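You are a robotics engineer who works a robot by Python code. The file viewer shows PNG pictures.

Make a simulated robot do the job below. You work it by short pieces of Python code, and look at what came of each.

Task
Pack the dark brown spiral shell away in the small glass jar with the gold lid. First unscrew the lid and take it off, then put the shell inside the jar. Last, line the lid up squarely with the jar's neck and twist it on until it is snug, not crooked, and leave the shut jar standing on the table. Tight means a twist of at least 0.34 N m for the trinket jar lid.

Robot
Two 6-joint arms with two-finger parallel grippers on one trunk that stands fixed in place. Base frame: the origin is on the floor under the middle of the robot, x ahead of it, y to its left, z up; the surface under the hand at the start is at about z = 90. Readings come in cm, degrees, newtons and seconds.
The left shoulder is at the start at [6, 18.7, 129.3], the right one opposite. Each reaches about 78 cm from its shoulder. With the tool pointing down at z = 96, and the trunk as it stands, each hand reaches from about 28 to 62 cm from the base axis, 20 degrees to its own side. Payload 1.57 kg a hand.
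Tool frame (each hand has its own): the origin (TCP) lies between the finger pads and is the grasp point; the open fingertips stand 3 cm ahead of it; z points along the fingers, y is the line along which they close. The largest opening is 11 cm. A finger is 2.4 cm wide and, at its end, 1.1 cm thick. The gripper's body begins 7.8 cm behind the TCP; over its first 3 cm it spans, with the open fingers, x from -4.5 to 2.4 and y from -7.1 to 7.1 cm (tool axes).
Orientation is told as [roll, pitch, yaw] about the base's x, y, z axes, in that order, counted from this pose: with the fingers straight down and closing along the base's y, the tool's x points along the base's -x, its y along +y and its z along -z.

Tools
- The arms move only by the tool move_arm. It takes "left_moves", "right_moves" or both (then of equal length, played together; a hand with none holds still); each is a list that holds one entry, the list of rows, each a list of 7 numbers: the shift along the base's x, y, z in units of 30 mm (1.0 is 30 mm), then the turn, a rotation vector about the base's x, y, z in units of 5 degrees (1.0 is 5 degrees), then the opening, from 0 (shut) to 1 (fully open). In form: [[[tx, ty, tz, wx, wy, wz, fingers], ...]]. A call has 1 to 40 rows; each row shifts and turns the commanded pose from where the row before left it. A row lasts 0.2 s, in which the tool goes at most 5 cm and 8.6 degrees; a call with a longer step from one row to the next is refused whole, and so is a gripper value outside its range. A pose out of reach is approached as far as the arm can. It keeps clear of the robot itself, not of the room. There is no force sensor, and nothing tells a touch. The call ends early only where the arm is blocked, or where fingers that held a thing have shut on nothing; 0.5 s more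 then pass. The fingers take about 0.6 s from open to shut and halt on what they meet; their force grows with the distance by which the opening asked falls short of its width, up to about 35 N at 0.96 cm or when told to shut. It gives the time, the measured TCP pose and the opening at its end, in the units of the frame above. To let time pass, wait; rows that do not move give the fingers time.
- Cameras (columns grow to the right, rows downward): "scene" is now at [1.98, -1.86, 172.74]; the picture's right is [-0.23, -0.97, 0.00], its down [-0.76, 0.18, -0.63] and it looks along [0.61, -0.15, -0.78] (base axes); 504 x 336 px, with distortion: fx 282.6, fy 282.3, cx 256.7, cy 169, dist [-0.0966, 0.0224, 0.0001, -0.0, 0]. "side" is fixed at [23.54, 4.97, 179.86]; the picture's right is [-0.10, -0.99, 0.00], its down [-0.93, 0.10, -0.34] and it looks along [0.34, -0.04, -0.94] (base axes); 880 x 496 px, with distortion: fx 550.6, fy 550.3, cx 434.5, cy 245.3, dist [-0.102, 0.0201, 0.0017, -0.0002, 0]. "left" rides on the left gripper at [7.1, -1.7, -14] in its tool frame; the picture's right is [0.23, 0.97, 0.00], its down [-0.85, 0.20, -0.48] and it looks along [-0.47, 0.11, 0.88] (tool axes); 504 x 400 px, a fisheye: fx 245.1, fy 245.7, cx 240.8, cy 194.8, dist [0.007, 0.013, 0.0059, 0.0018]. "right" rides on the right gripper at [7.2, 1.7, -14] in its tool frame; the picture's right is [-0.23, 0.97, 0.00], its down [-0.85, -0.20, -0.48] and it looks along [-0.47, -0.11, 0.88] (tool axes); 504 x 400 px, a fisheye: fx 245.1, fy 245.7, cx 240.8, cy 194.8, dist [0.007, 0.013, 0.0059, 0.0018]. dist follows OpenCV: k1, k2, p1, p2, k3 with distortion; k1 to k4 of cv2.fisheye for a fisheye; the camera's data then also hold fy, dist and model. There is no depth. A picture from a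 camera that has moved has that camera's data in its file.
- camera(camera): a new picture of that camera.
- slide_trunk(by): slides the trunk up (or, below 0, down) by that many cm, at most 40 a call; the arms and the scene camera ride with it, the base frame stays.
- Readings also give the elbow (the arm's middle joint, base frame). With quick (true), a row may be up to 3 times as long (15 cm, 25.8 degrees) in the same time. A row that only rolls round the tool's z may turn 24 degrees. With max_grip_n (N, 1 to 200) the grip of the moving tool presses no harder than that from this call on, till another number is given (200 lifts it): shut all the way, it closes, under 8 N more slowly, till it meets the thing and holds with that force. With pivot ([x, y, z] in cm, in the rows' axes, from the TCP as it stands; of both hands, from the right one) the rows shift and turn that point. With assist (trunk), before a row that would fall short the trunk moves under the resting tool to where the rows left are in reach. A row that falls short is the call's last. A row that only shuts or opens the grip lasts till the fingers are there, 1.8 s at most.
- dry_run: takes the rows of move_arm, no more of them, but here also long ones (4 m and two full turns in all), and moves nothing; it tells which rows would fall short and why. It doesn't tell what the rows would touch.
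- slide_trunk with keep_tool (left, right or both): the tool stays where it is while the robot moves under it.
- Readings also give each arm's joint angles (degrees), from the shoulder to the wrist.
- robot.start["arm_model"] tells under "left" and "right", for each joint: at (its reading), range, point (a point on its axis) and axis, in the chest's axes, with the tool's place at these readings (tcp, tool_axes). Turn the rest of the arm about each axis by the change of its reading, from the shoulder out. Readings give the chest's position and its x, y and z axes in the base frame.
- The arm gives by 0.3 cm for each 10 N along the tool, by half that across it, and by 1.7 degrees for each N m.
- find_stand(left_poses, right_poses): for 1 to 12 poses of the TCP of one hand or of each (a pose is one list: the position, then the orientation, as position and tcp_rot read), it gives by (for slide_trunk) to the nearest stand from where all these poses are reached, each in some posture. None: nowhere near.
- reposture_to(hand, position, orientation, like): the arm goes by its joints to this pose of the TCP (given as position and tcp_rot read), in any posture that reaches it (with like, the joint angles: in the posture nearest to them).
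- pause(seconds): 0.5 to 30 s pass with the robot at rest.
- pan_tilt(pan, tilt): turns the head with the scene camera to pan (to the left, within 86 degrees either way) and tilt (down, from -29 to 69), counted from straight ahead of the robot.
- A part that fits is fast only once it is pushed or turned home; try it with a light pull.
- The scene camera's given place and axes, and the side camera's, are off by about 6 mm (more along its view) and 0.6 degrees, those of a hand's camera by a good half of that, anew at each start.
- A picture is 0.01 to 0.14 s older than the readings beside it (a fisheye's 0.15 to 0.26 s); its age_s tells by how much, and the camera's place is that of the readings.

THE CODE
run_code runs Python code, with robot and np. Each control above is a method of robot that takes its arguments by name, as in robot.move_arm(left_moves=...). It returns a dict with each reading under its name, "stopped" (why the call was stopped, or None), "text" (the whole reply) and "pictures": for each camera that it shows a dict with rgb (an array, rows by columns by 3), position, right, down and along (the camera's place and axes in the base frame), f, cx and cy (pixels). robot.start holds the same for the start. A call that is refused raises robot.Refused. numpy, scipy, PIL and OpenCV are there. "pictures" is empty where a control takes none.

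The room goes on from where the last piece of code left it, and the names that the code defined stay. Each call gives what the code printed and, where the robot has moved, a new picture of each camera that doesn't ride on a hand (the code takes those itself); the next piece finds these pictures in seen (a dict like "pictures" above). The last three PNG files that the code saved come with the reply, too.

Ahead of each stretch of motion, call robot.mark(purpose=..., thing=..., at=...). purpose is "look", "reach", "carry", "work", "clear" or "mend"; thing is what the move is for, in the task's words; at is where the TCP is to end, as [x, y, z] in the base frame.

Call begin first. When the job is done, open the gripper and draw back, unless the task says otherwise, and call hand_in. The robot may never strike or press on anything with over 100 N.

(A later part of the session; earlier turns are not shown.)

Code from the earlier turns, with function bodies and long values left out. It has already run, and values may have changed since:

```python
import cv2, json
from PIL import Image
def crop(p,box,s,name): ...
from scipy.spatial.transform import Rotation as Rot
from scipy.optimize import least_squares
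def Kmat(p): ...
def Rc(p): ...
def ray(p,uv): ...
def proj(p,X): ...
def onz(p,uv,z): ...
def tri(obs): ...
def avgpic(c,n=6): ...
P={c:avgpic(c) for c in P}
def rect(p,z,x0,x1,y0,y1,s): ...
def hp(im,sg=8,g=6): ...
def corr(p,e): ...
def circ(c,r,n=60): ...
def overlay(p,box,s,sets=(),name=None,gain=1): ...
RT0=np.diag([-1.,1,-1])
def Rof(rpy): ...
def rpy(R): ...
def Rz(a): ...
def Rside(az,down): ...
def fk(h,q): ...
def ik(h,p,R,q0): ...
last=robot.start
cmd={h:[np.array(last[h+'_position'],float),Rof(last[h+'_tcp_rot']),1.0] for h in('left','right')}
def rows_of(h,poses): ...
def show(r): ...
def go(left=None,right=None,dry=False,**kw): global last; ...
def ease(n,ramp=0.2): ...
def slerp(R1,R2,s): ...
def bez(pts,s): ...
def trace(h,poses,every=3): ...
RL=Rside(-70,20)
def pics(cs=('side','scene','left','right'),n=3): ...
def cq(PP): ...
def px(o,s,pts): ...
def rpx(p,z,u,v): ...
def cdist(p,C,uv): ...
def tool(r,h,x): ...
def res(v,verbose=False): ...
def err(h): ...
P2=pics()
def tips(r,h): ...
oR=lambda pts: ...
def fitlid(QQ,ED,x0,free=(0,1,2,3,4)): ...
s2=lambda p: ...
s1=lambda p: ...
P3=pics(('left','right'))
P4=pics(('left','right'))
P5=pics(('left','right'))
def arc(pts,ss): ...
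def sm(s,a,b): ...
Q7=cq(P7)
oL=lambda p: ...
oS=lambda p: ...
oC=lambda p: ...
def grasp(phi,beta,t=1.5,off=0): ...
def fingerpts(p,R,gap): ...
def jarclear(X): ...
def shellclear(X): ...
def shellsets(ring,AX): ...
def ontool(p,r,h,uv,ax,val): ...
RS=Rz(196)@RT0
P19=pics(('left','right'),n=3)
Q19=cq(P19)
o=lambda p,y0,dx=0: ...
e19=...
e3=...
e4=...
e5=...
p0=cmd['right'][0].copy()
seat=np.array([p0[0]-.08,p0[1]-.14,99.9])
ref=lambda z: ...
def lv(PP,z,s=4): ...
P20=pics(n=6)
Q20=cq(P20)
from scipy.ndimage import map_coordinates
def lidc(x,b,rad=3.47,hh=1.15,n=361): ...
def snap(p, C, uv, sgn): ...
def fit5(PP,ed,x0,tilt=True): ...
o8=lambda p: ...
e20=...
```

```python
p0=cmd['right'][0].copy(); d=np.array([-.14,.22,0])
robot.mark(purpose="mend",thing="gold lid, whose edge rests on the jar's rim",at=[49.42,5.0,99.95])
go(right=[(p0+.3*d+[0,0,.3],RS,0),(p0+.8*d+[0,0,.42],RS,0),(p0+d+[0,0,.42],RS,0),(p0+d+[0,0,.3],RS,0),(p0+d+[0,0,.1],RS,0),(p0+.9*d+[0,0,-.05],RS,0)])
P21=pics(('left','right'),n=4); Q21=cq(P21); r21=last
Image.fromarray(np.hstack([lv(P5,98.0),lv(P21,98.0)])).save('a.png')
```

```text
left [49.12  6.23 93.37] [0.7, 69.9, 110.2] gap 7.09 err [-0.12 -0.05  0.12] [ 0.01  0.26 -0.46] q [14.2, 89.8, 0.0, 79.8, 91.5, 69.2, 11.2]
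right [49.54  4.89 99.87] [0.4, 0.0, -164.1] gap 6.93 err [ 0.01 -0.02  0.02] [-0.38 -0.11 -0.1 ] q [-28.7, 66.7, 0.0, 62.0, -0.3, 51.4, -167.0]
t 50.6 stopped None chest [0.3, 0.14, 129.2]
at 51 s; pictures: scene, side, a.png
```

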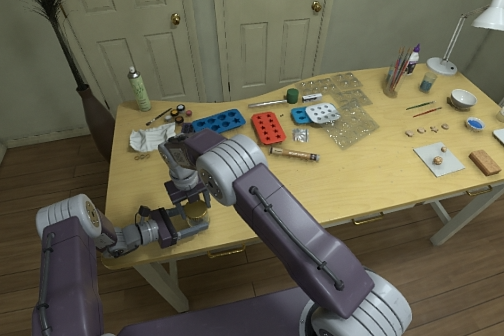

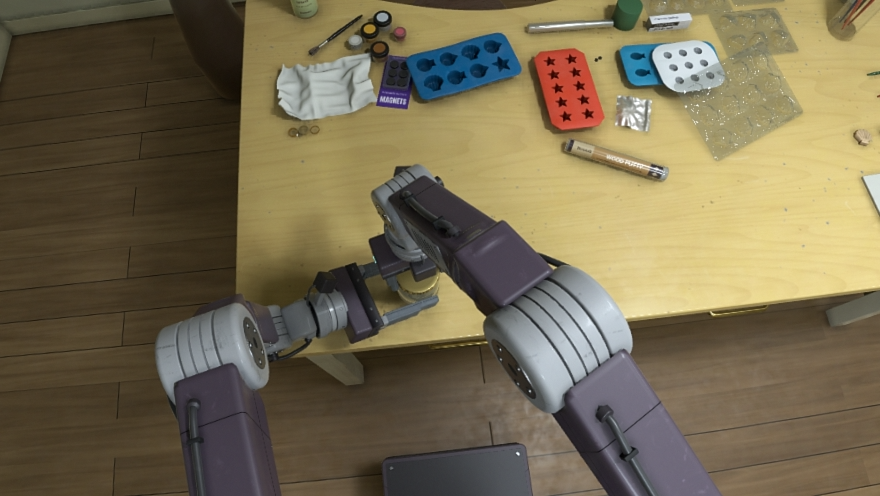

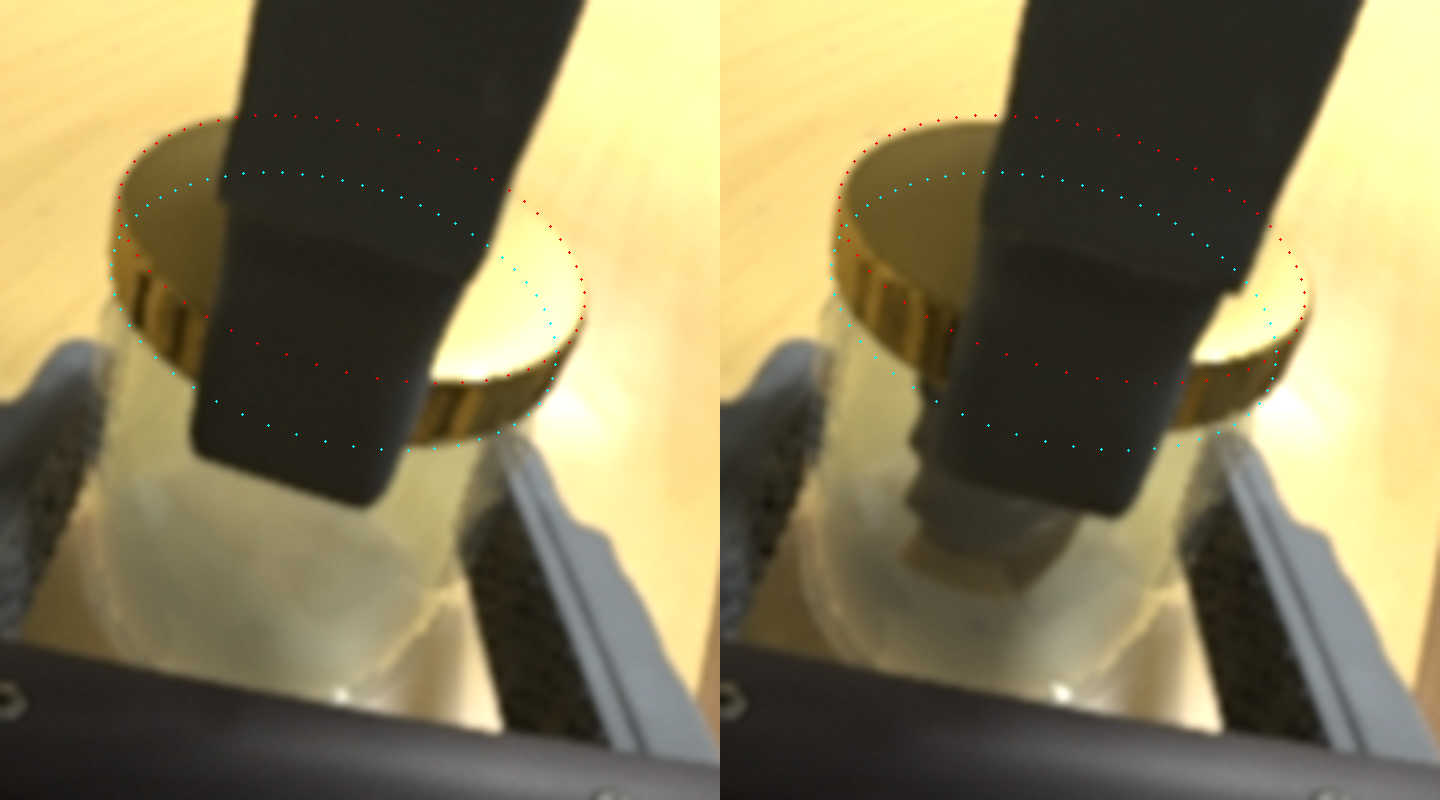

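```python
e21=[('left',0,o([(838,200),(860,160),(920,130),(990,121),(1280,240),(1300,268),(1309,300)],60,720)),('left',1,o([(833,280),(855,325),(900,365),(935,386),(1180,431),(1230,420),(1270,395)],60,720))]
print(fit5(P21,e21,[49.68,4.75,98,0,0]))
p0=cmd['right'][0].copy()
robot.mark(purpose="mend",thing="gold lid, to sit square on the jar's neck",at=[49.54,4.89,99.87])
go(right=[(p0,RS,.685)])
P22=pics(('left','right'),n=4); Q22=cq(P22); r22=last
Image.fromarray(np.hstack([lv(P5,98.0),lv(P22,98.0)])).save('a.png')
Image.fromarray(np.hstack([overlay(q['right'],(180,95,315,235),5.4,[],None,1.1) for q in(P5,P22)])).save('b.png')
```

```text
(array([49.7 ,  4.67, 98.01,  4.07,  1.29]), 0.66, array([0.01, 0.03, 0.02, 0.3 , 0.2 ]))
left [49.18  6.23 93.38] [0.6, 69.8, 110.2] gap 7.09 err [-0.06 -0.05  0.13] [ 0.12  0.26 -0.36] q [14.2, 89.7, 0.0, 79.9, 91.5, 69.2, 11.2]
right [49.42  4.88 99.87] [0.0, 0.0, -164.0] gap 7.52 err [-0.11 -0.03  0.02] [0. 0. 0.] q [-28.6, 66.6, 0.0, 62.6, 0.0, 50.6, -167.3]
t 51.4 stopped None chest [0.34, 0.03, 129.23]
at 51 s; pictures: scene, side, a.png, b.png
```

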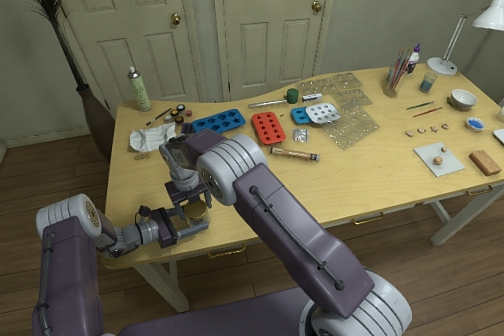

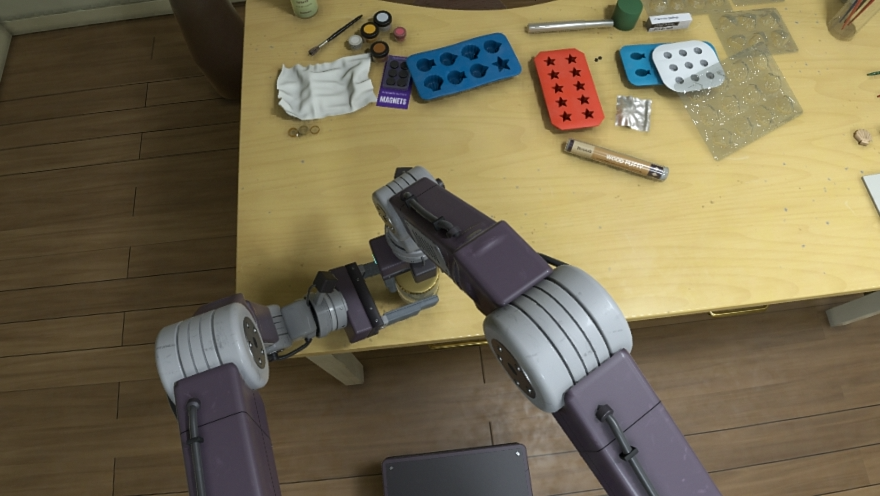

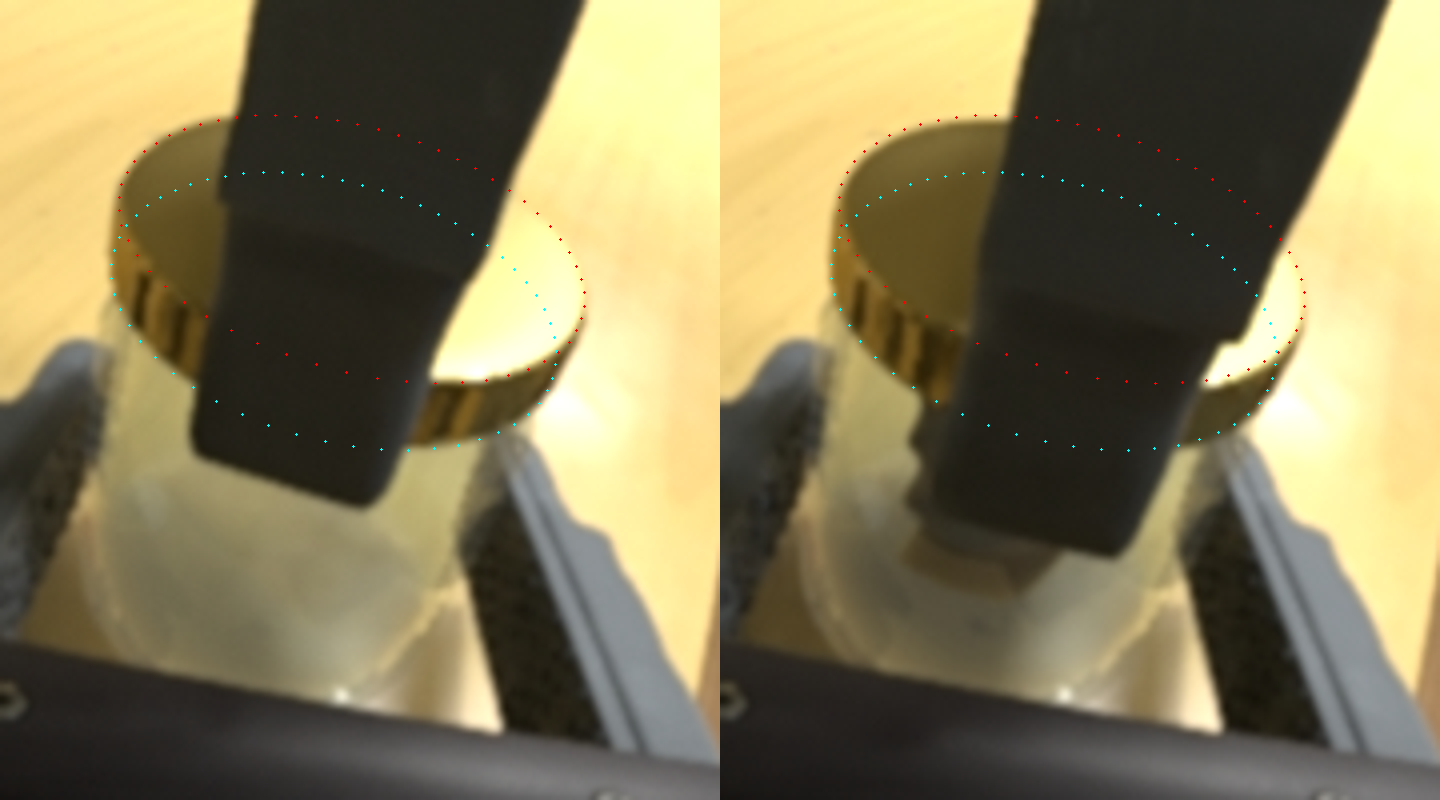

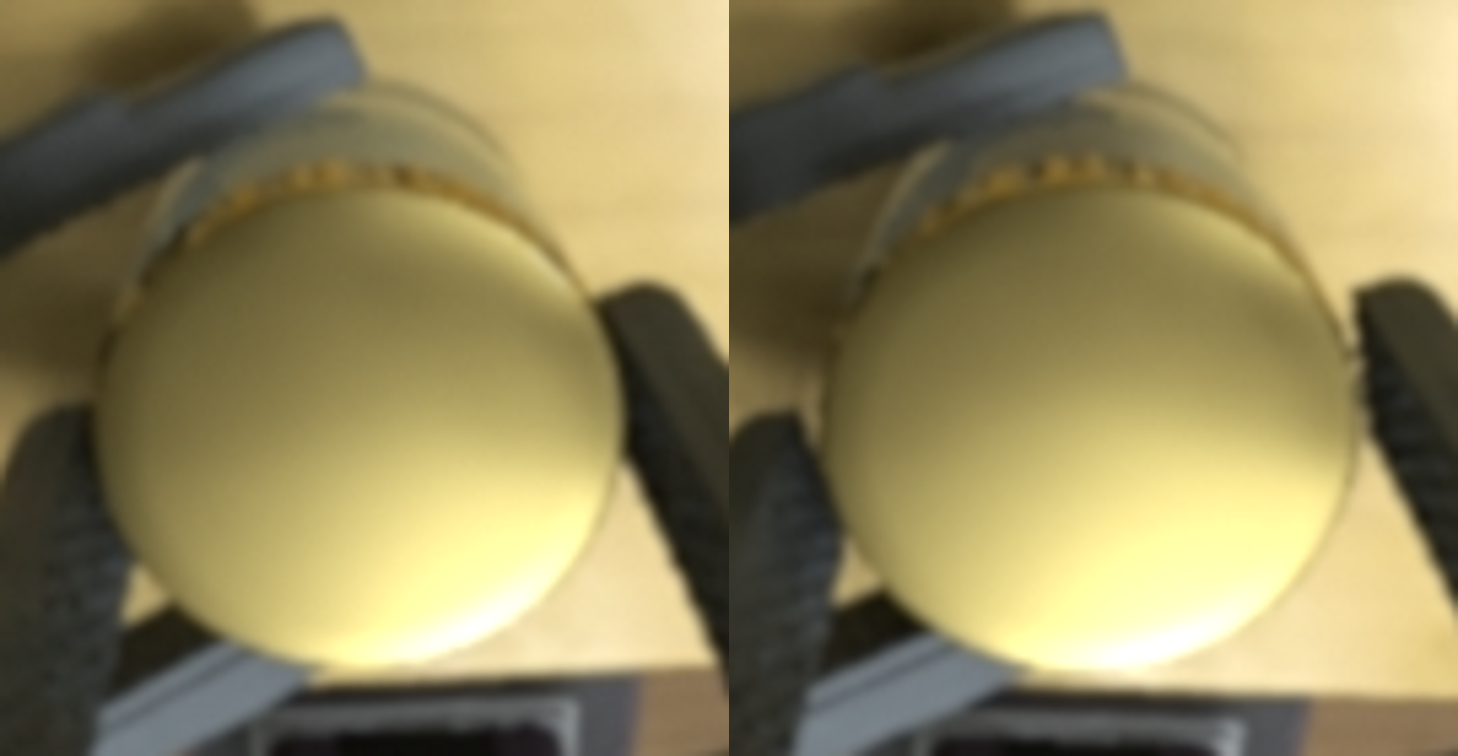

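```python
p0=cmd['right'][0]+[.08,-.05,0]
robot.mark(purpose="work",thing="gold lid",at=[49.55,4.87,99.55])
go(right=[(p0,RS,.65),(p0,RS,0)],max_grip_n=18)
yaw=196
go(right=[(p0-[0,0,.1*min(1,12*s)+.24*s],Rz(yaw-200*s)@RT0,0) for s in ease(18,.25)],quick=True); yaw-=200
P23=pics(('left','right'),n=3); Q23=cq(P23); r23=last
Image.fromarray(np.hstack([lv(P3,97.65),lv(P23,97.65)])).save('a.png')
Image.fromarray(np.hstack([overlay(q['right'],(180,95,315,235),5.4,[],None,1.1) for q in(P22,P23)])).save('b.png')
```

```text
left [49.17  6.21 93.38] [0.6, 69.9, 110.3] gap 7.09 err [-0.07 -0.07  0.13] [ 0.02  0.23 -0.26] q [14.1, 89.7, 0.0, 79.8, 91.6, 69.2, 11.2]
right [49.3   4.85 99.74] [0.0, -0.2, -164.0] gap 6.88 err [-0.31 -0.01 -0.11] [-0.06  0.19  0.  ] q [-28.6, 66.6, 0.0, 62.3, 0.0, 51.1, -167.4]
t 52.5 stopped None chest [0.34, 0.02, 129.23]
left [48.98  6.22 93.47] [0.6, 69.7, 109.0] gap 7.09 err [-0.26 -0.06  0.22] [ 0.21  0.29 -1.56] q [14.2, 89.9, 0.0, 78.9, 90.1, 69.4, 12.0]
right [49.55  4.79 99.49] [-0.2, -0.1, -2.7] gap 6.88 err [-0.06 -0.07 -0.02] [-0.21 -0.09  1.3 ] q [-28.7, 67.2, 0.0, 62.0, -0.2, 50.7, 31.5]
t 56.4 stopped None chest [0.31, 0.03, 129.23]
at 56 s; pictures: scene, side, a.png, b.png
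```

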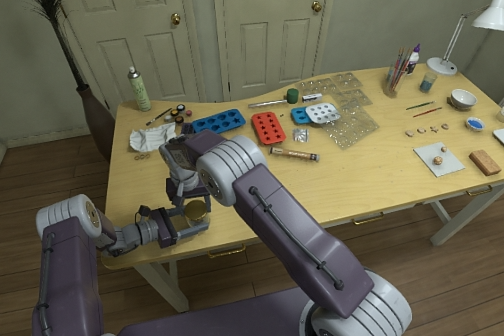

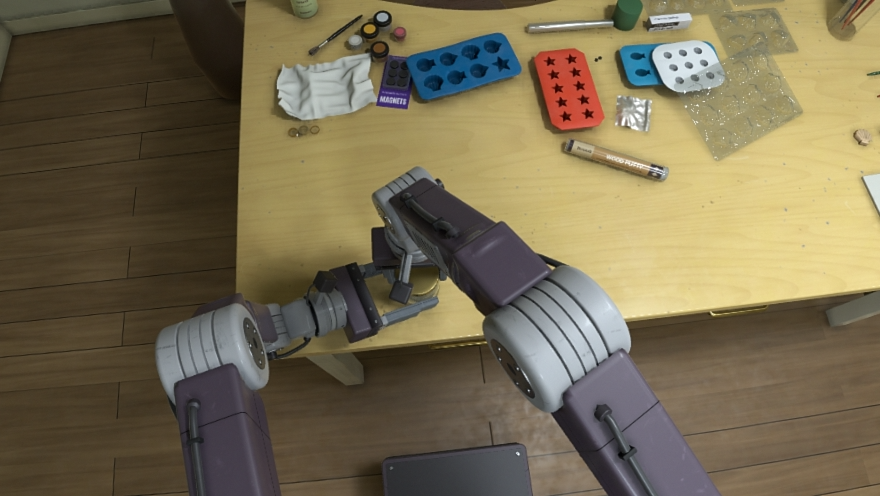

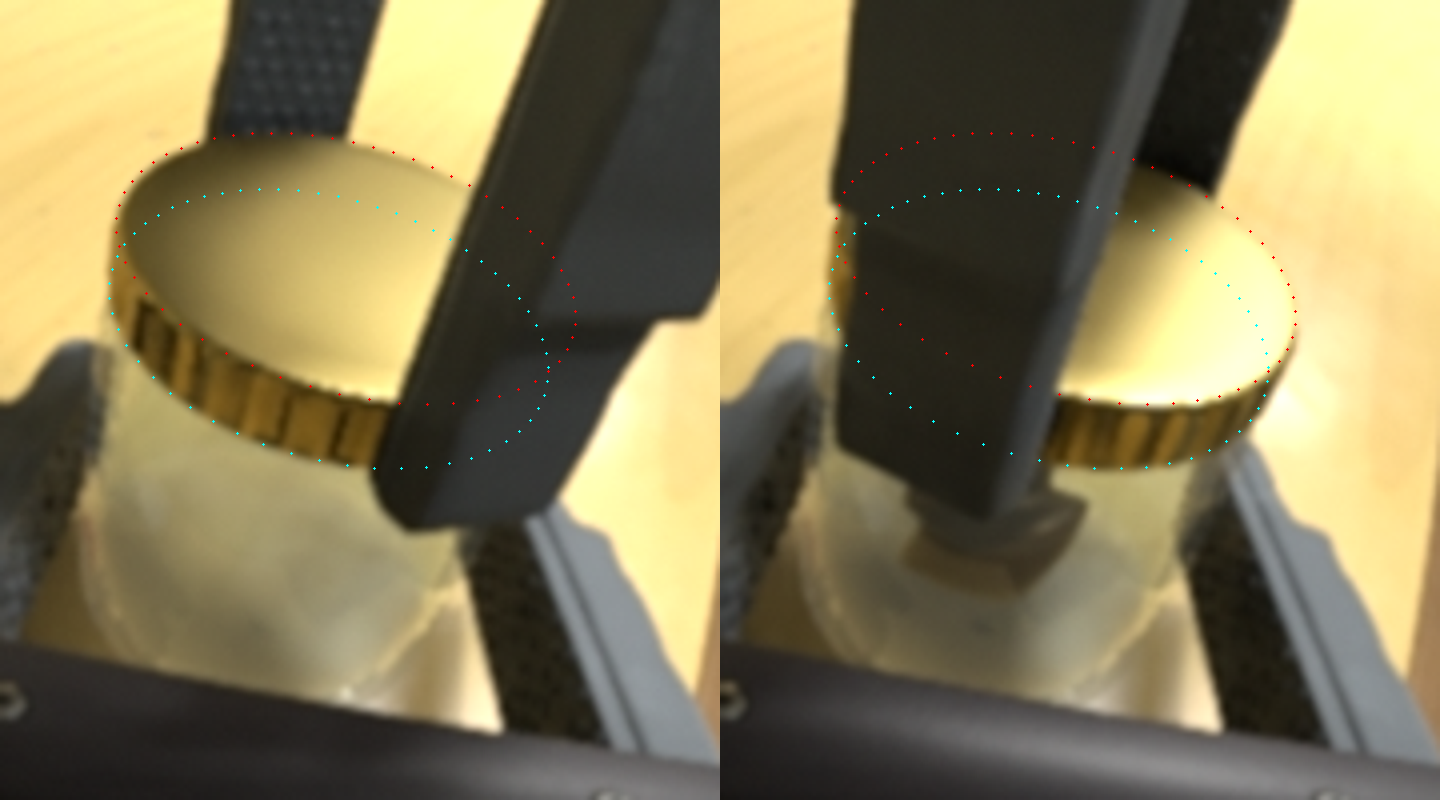

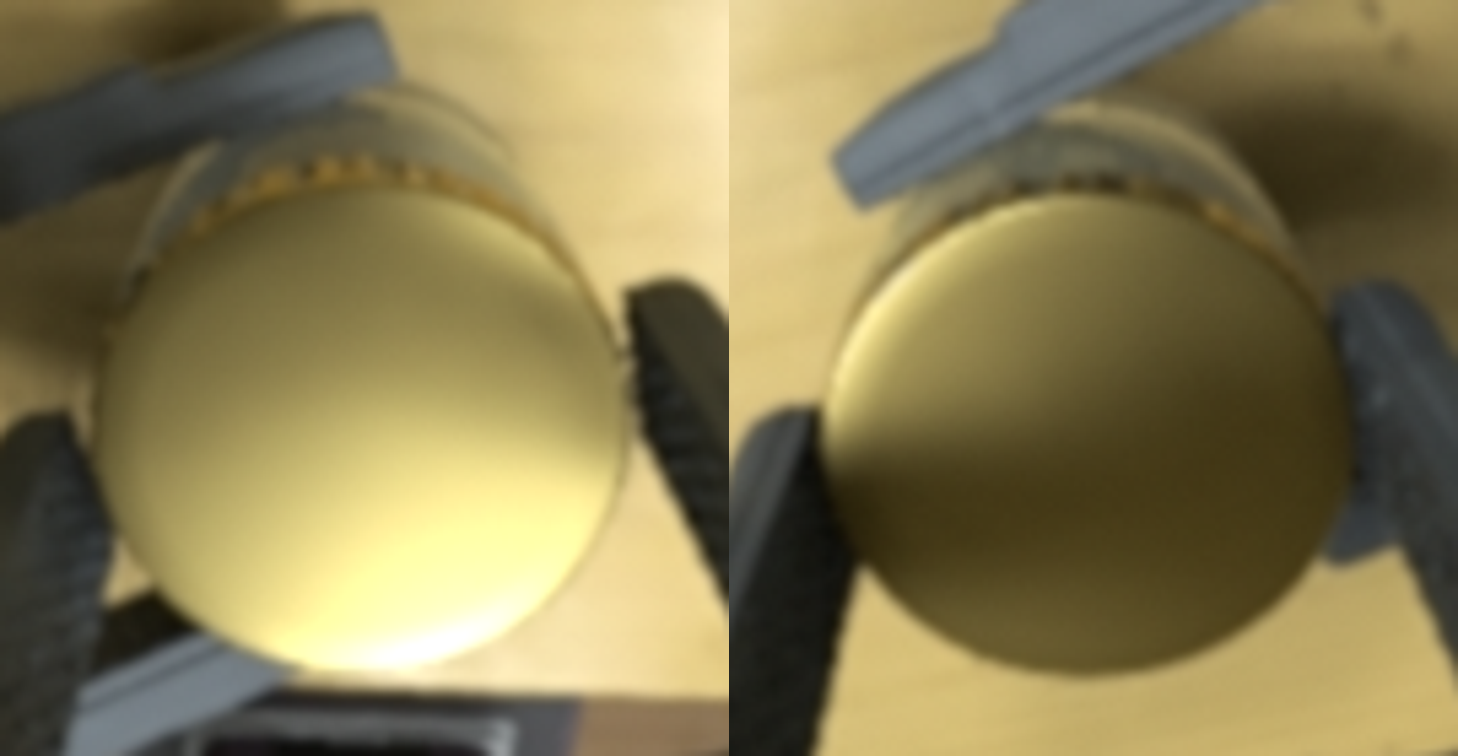

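```python
e23=[('left',0,o([(1145,162),(1205,194),(1250,228),(1285,272),(1298,320)],60,720)),('left',1,o([(828,290),(1060,463),(1120,470),(1190,462),(1245,435)],60,720))]
print('now',fit5(P23,e23,[49.68,4.75,97.65,0,0]),fit5(P23,e23,[49.68,4.75,97.65,0,0],False)[:2])
print('was',fit5(P3,e3,[49.68,4.75,97.65,0,0],False)[:2])
print('torque right %.2f, left %.2f N m'%(1.3/1.7,(1.56-.3)/1.7),'fingertips z',last['right_position'][2]-2.97)
overlay(Q7['left'],(170,80,320,200),7,[circ([49.67,4.75,96.52],3.45),circ([49.67,4.75,95.8],3.56)],'a.png',1.1);
```

```text
now (array([49.66,  4.75, 97.65,  0.47, -1.78]), 0.48, array([0.02, 0.04, 0.04, 0.36, 0.77])) (array([49.69,  4.73, 97.58,  0.  , -0.  ]), 0.52)
was (array([49.66,  4.75, 97.66, -0.  , -0.  ]), 0.46)
torque right 0.76, left 0.74 N m fingertips z 96.52
at 56 s; pictures: a.png
```

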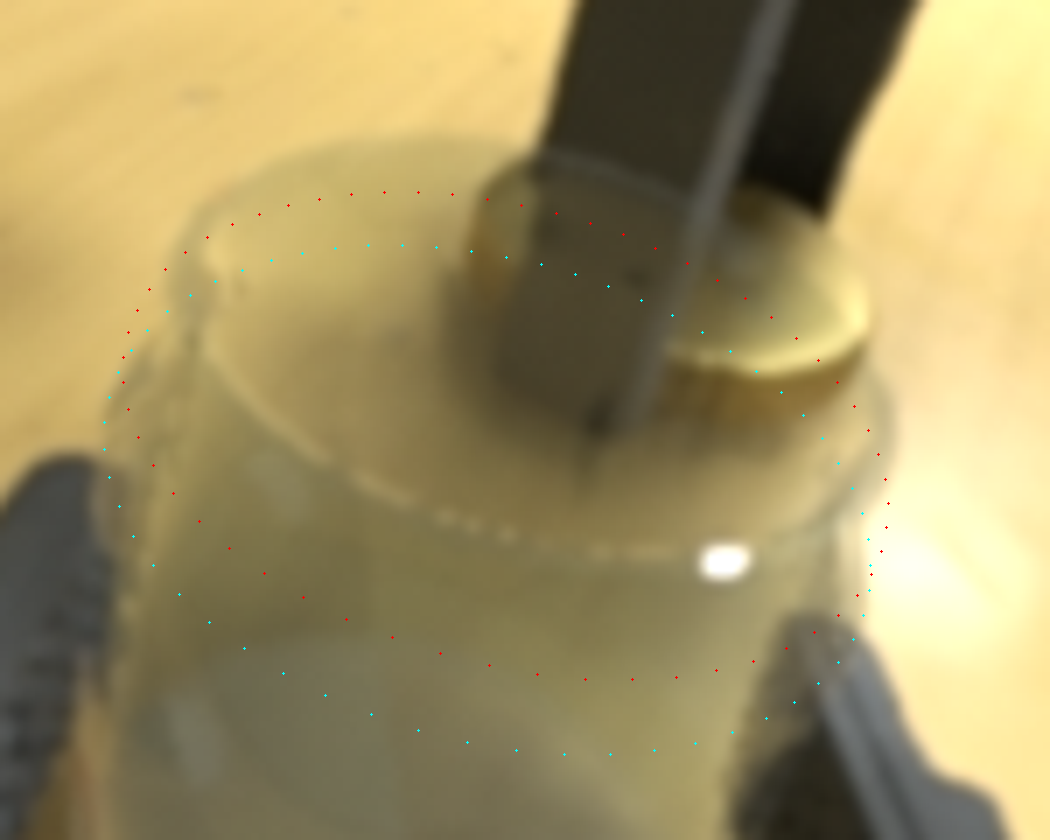

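```python
p0=cmd['right'][0].copy(); R1=cmd['right'][1]; pe=np.array([48,-10,112.])
robot.mark(purpose="clear",thing="gold lid",at=[float(x) for x in pe])
ss=ease(10,.35); pp=arc([p0,p0+[0,0,7],p0+[0,-2,12],pe],ss)
go(right=[(p0,R1,.78)]+[(p,R1,.78+.22*sm(s,.3,1)) for p,s in zip(pp,ss)])
P24=pics(n=4); Q24=cq(P24); r24=last
Image.fromarray(np.hstack([lv(P2,97.65),lv(P24,97.65)])).save('a.png')
e24=[('left',0,np.vstack([e3[0][2],e23[0][2]])),('left',1,np.vstack([e3[1][2],e23[1][2]]))]
print(fit5(P24,e24,[49.68,4.75,97.65,0,0]))
```

```text
left [49.15  6.19 93.49] [0.3, 69.7, 110.3] gap 7.09 err [-0.09 -0.09  0.24] [0.25 0.2  0.02] q [14.1, 89.5, 0.0, 80.5, 92.0, 69.0, 10.7]
right [ 47.69 -10.14 111.99] [-0.2, -0.1, -3.8] gap 10.86 err [-0.31 -0.14 -0.01] [-0.21 -0.09  0.2 ] q [-11.8, 38.9, 0.0, 89.5, -0.3, 51.5, 15.8]
t 60.0 stopped None chest [0.29, 0.07, 129.26]
(array([49.63,  4.82, 97.69,  0.56,  0.19]), 0.21, array([0.01, 0.02, 0.02, 0.2 , 0.22]))
at 60 s; pictures: scene, side, a.png
```

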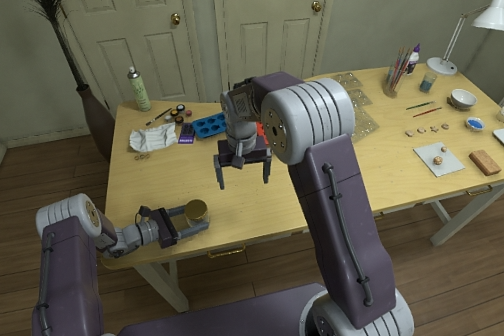

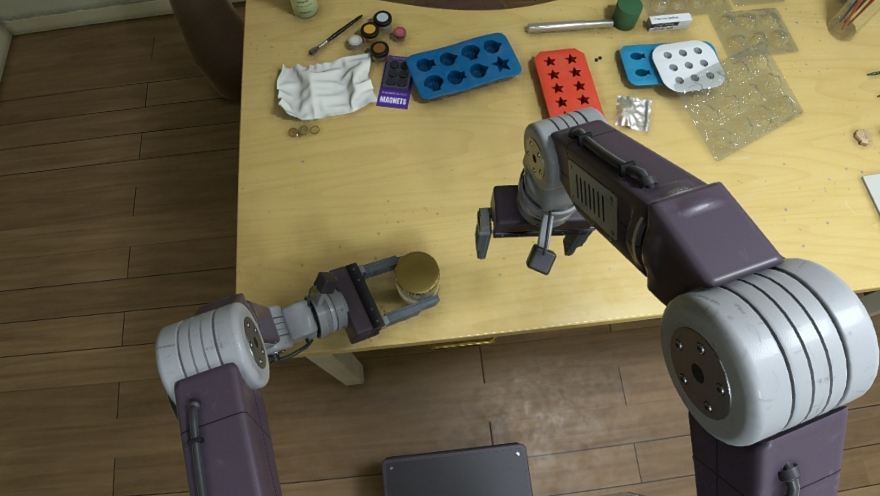

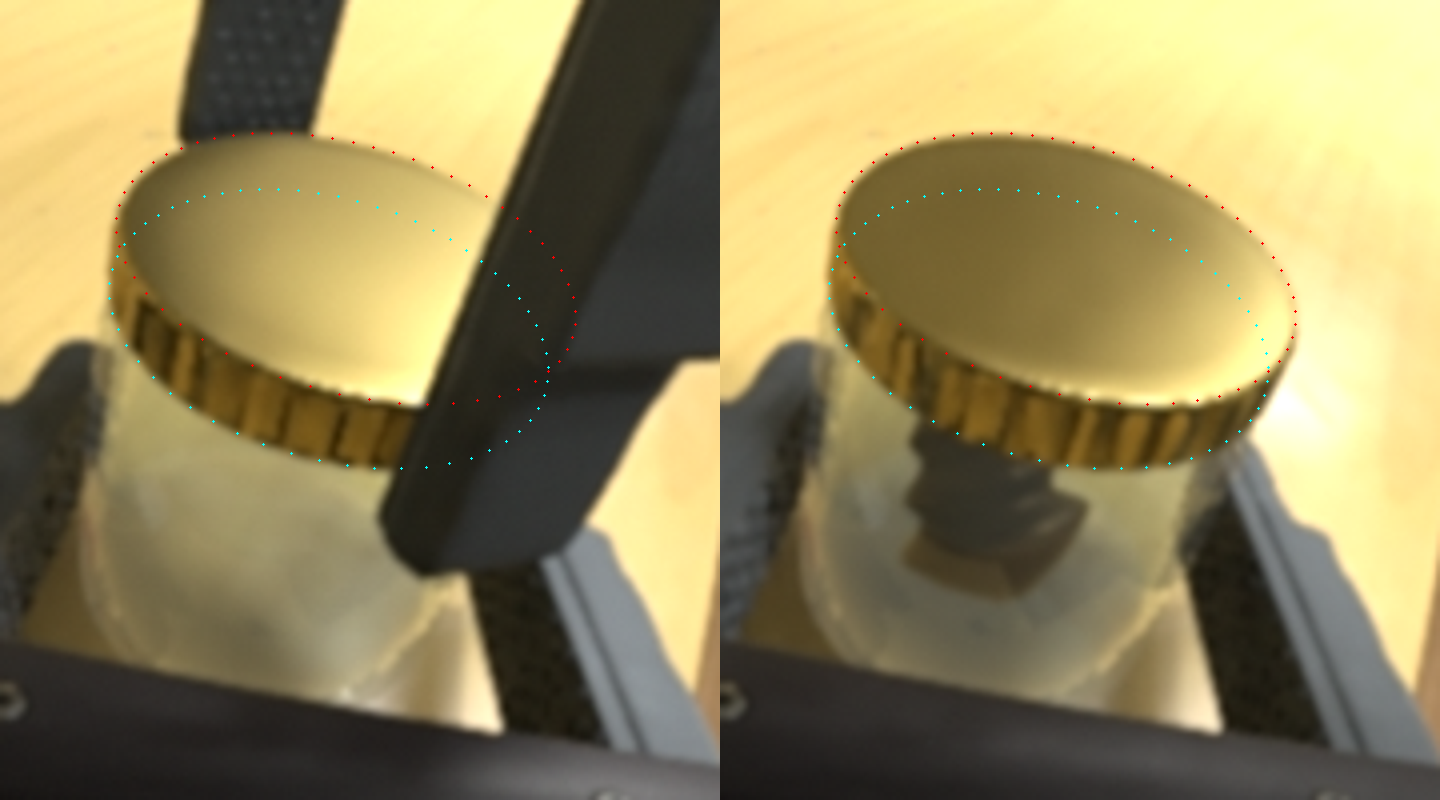

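```python
p0=cmd['left'][0].copy(); pe=p0-RL[:,2]*12+[0,0,4]
robot.mark(purpose="clear",thing="small glass jar",at=[float(x) for x in pe])
ss=ease(9,.35); pp=arc([p0,p0-RL[:,2]*8,pe],ss)
go(left=[(p0,RL,.88)]+[(p,RL,min(1,.88+.4*s)) for p,s in zip(pp,ss)])
P25=pics(n=3); Q25=cq(P25)
overlay(Q25['left'],(130,70,330,240),5,[],'a.png',1.1)
a=P['side']['rgb']; b=P25['side']['rgb']
Image.fromarray(np.vstack([a[:330,230:],b[:330,230:]]).astype(np.uint8)).resize((1040,1056),Image.BICUBIC).save('b.png')
```

```text
left [ 45.37  16.89 101.66] [0.9, 69.6, 110.8] gap 10.77 err [-0.01  0.01  0.31] [ 0.27  0.43 -0.04] q [31.8, 73.8, 0.0, 94.0, 74.0, 72.7, 12.7]
right [ 47.64 -10.13 112.02] [-0.3, -0.1, -3.8] gap 10.86 err [-0.36 -0.13  0.02] [-0.31 -0.08  0.2 ] q [-11.9, 39.2, 0.0, 89.3, -0.3, 51.4, 15.9]
t 62.6 stopped None chest [0.25, 0.11, 129.26]
at 63 s; pictures: scene, side, a.png, b.png
```

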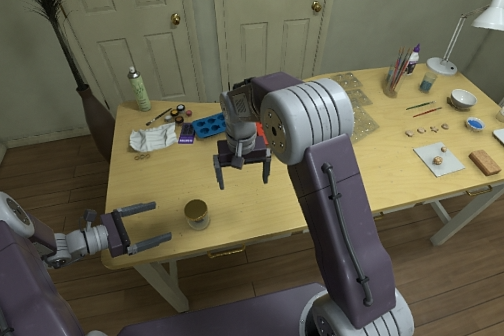

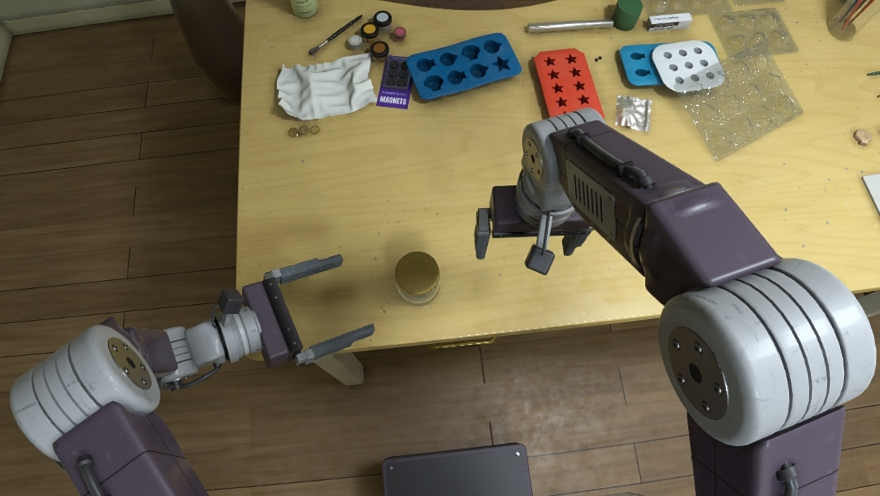

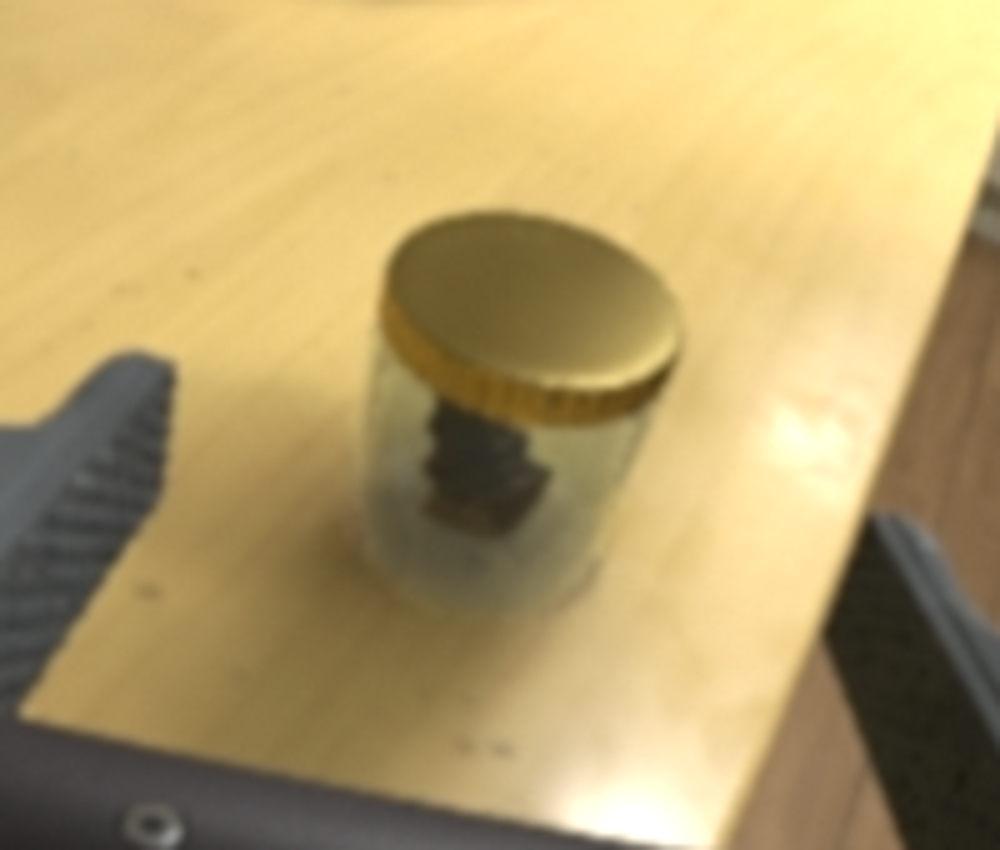

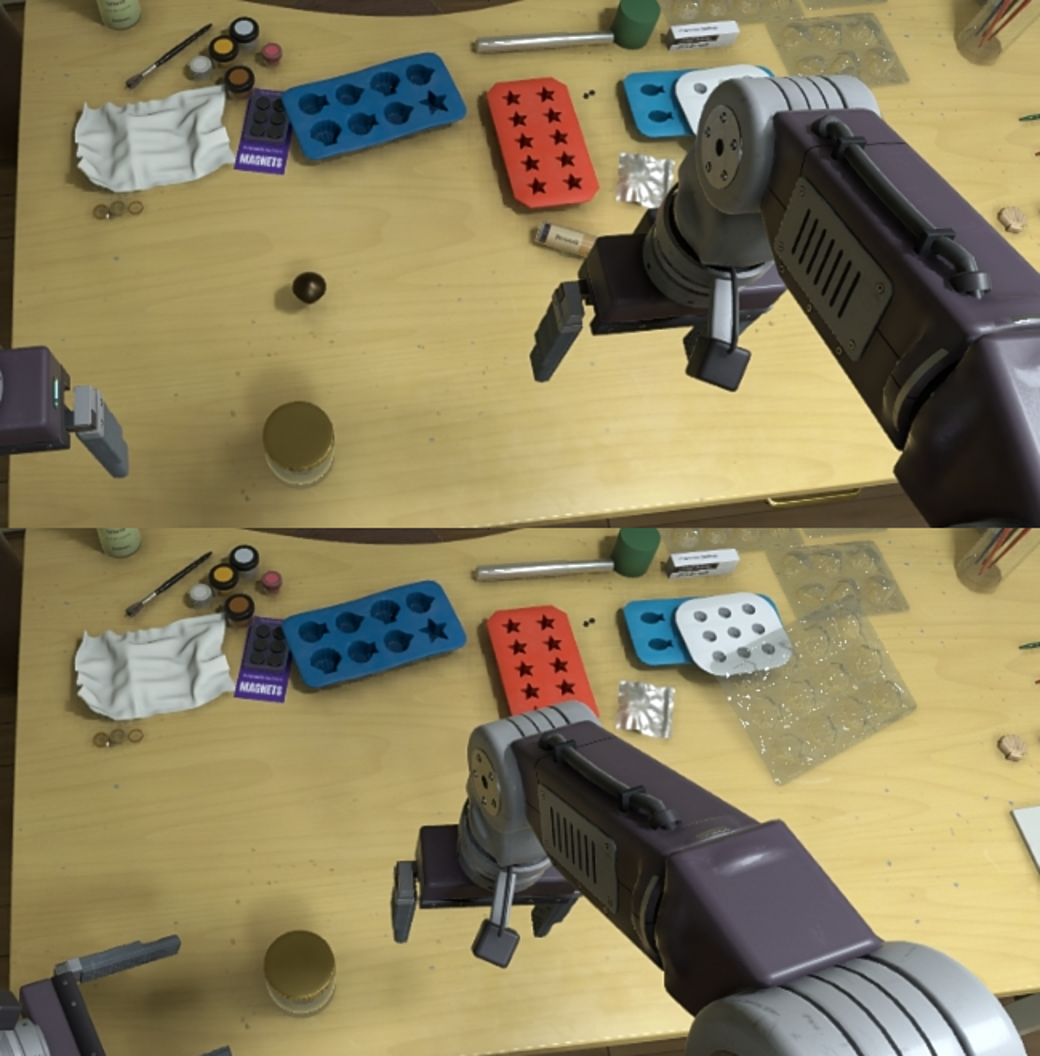

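Request:
hand_in()

```text
Handed in.
```

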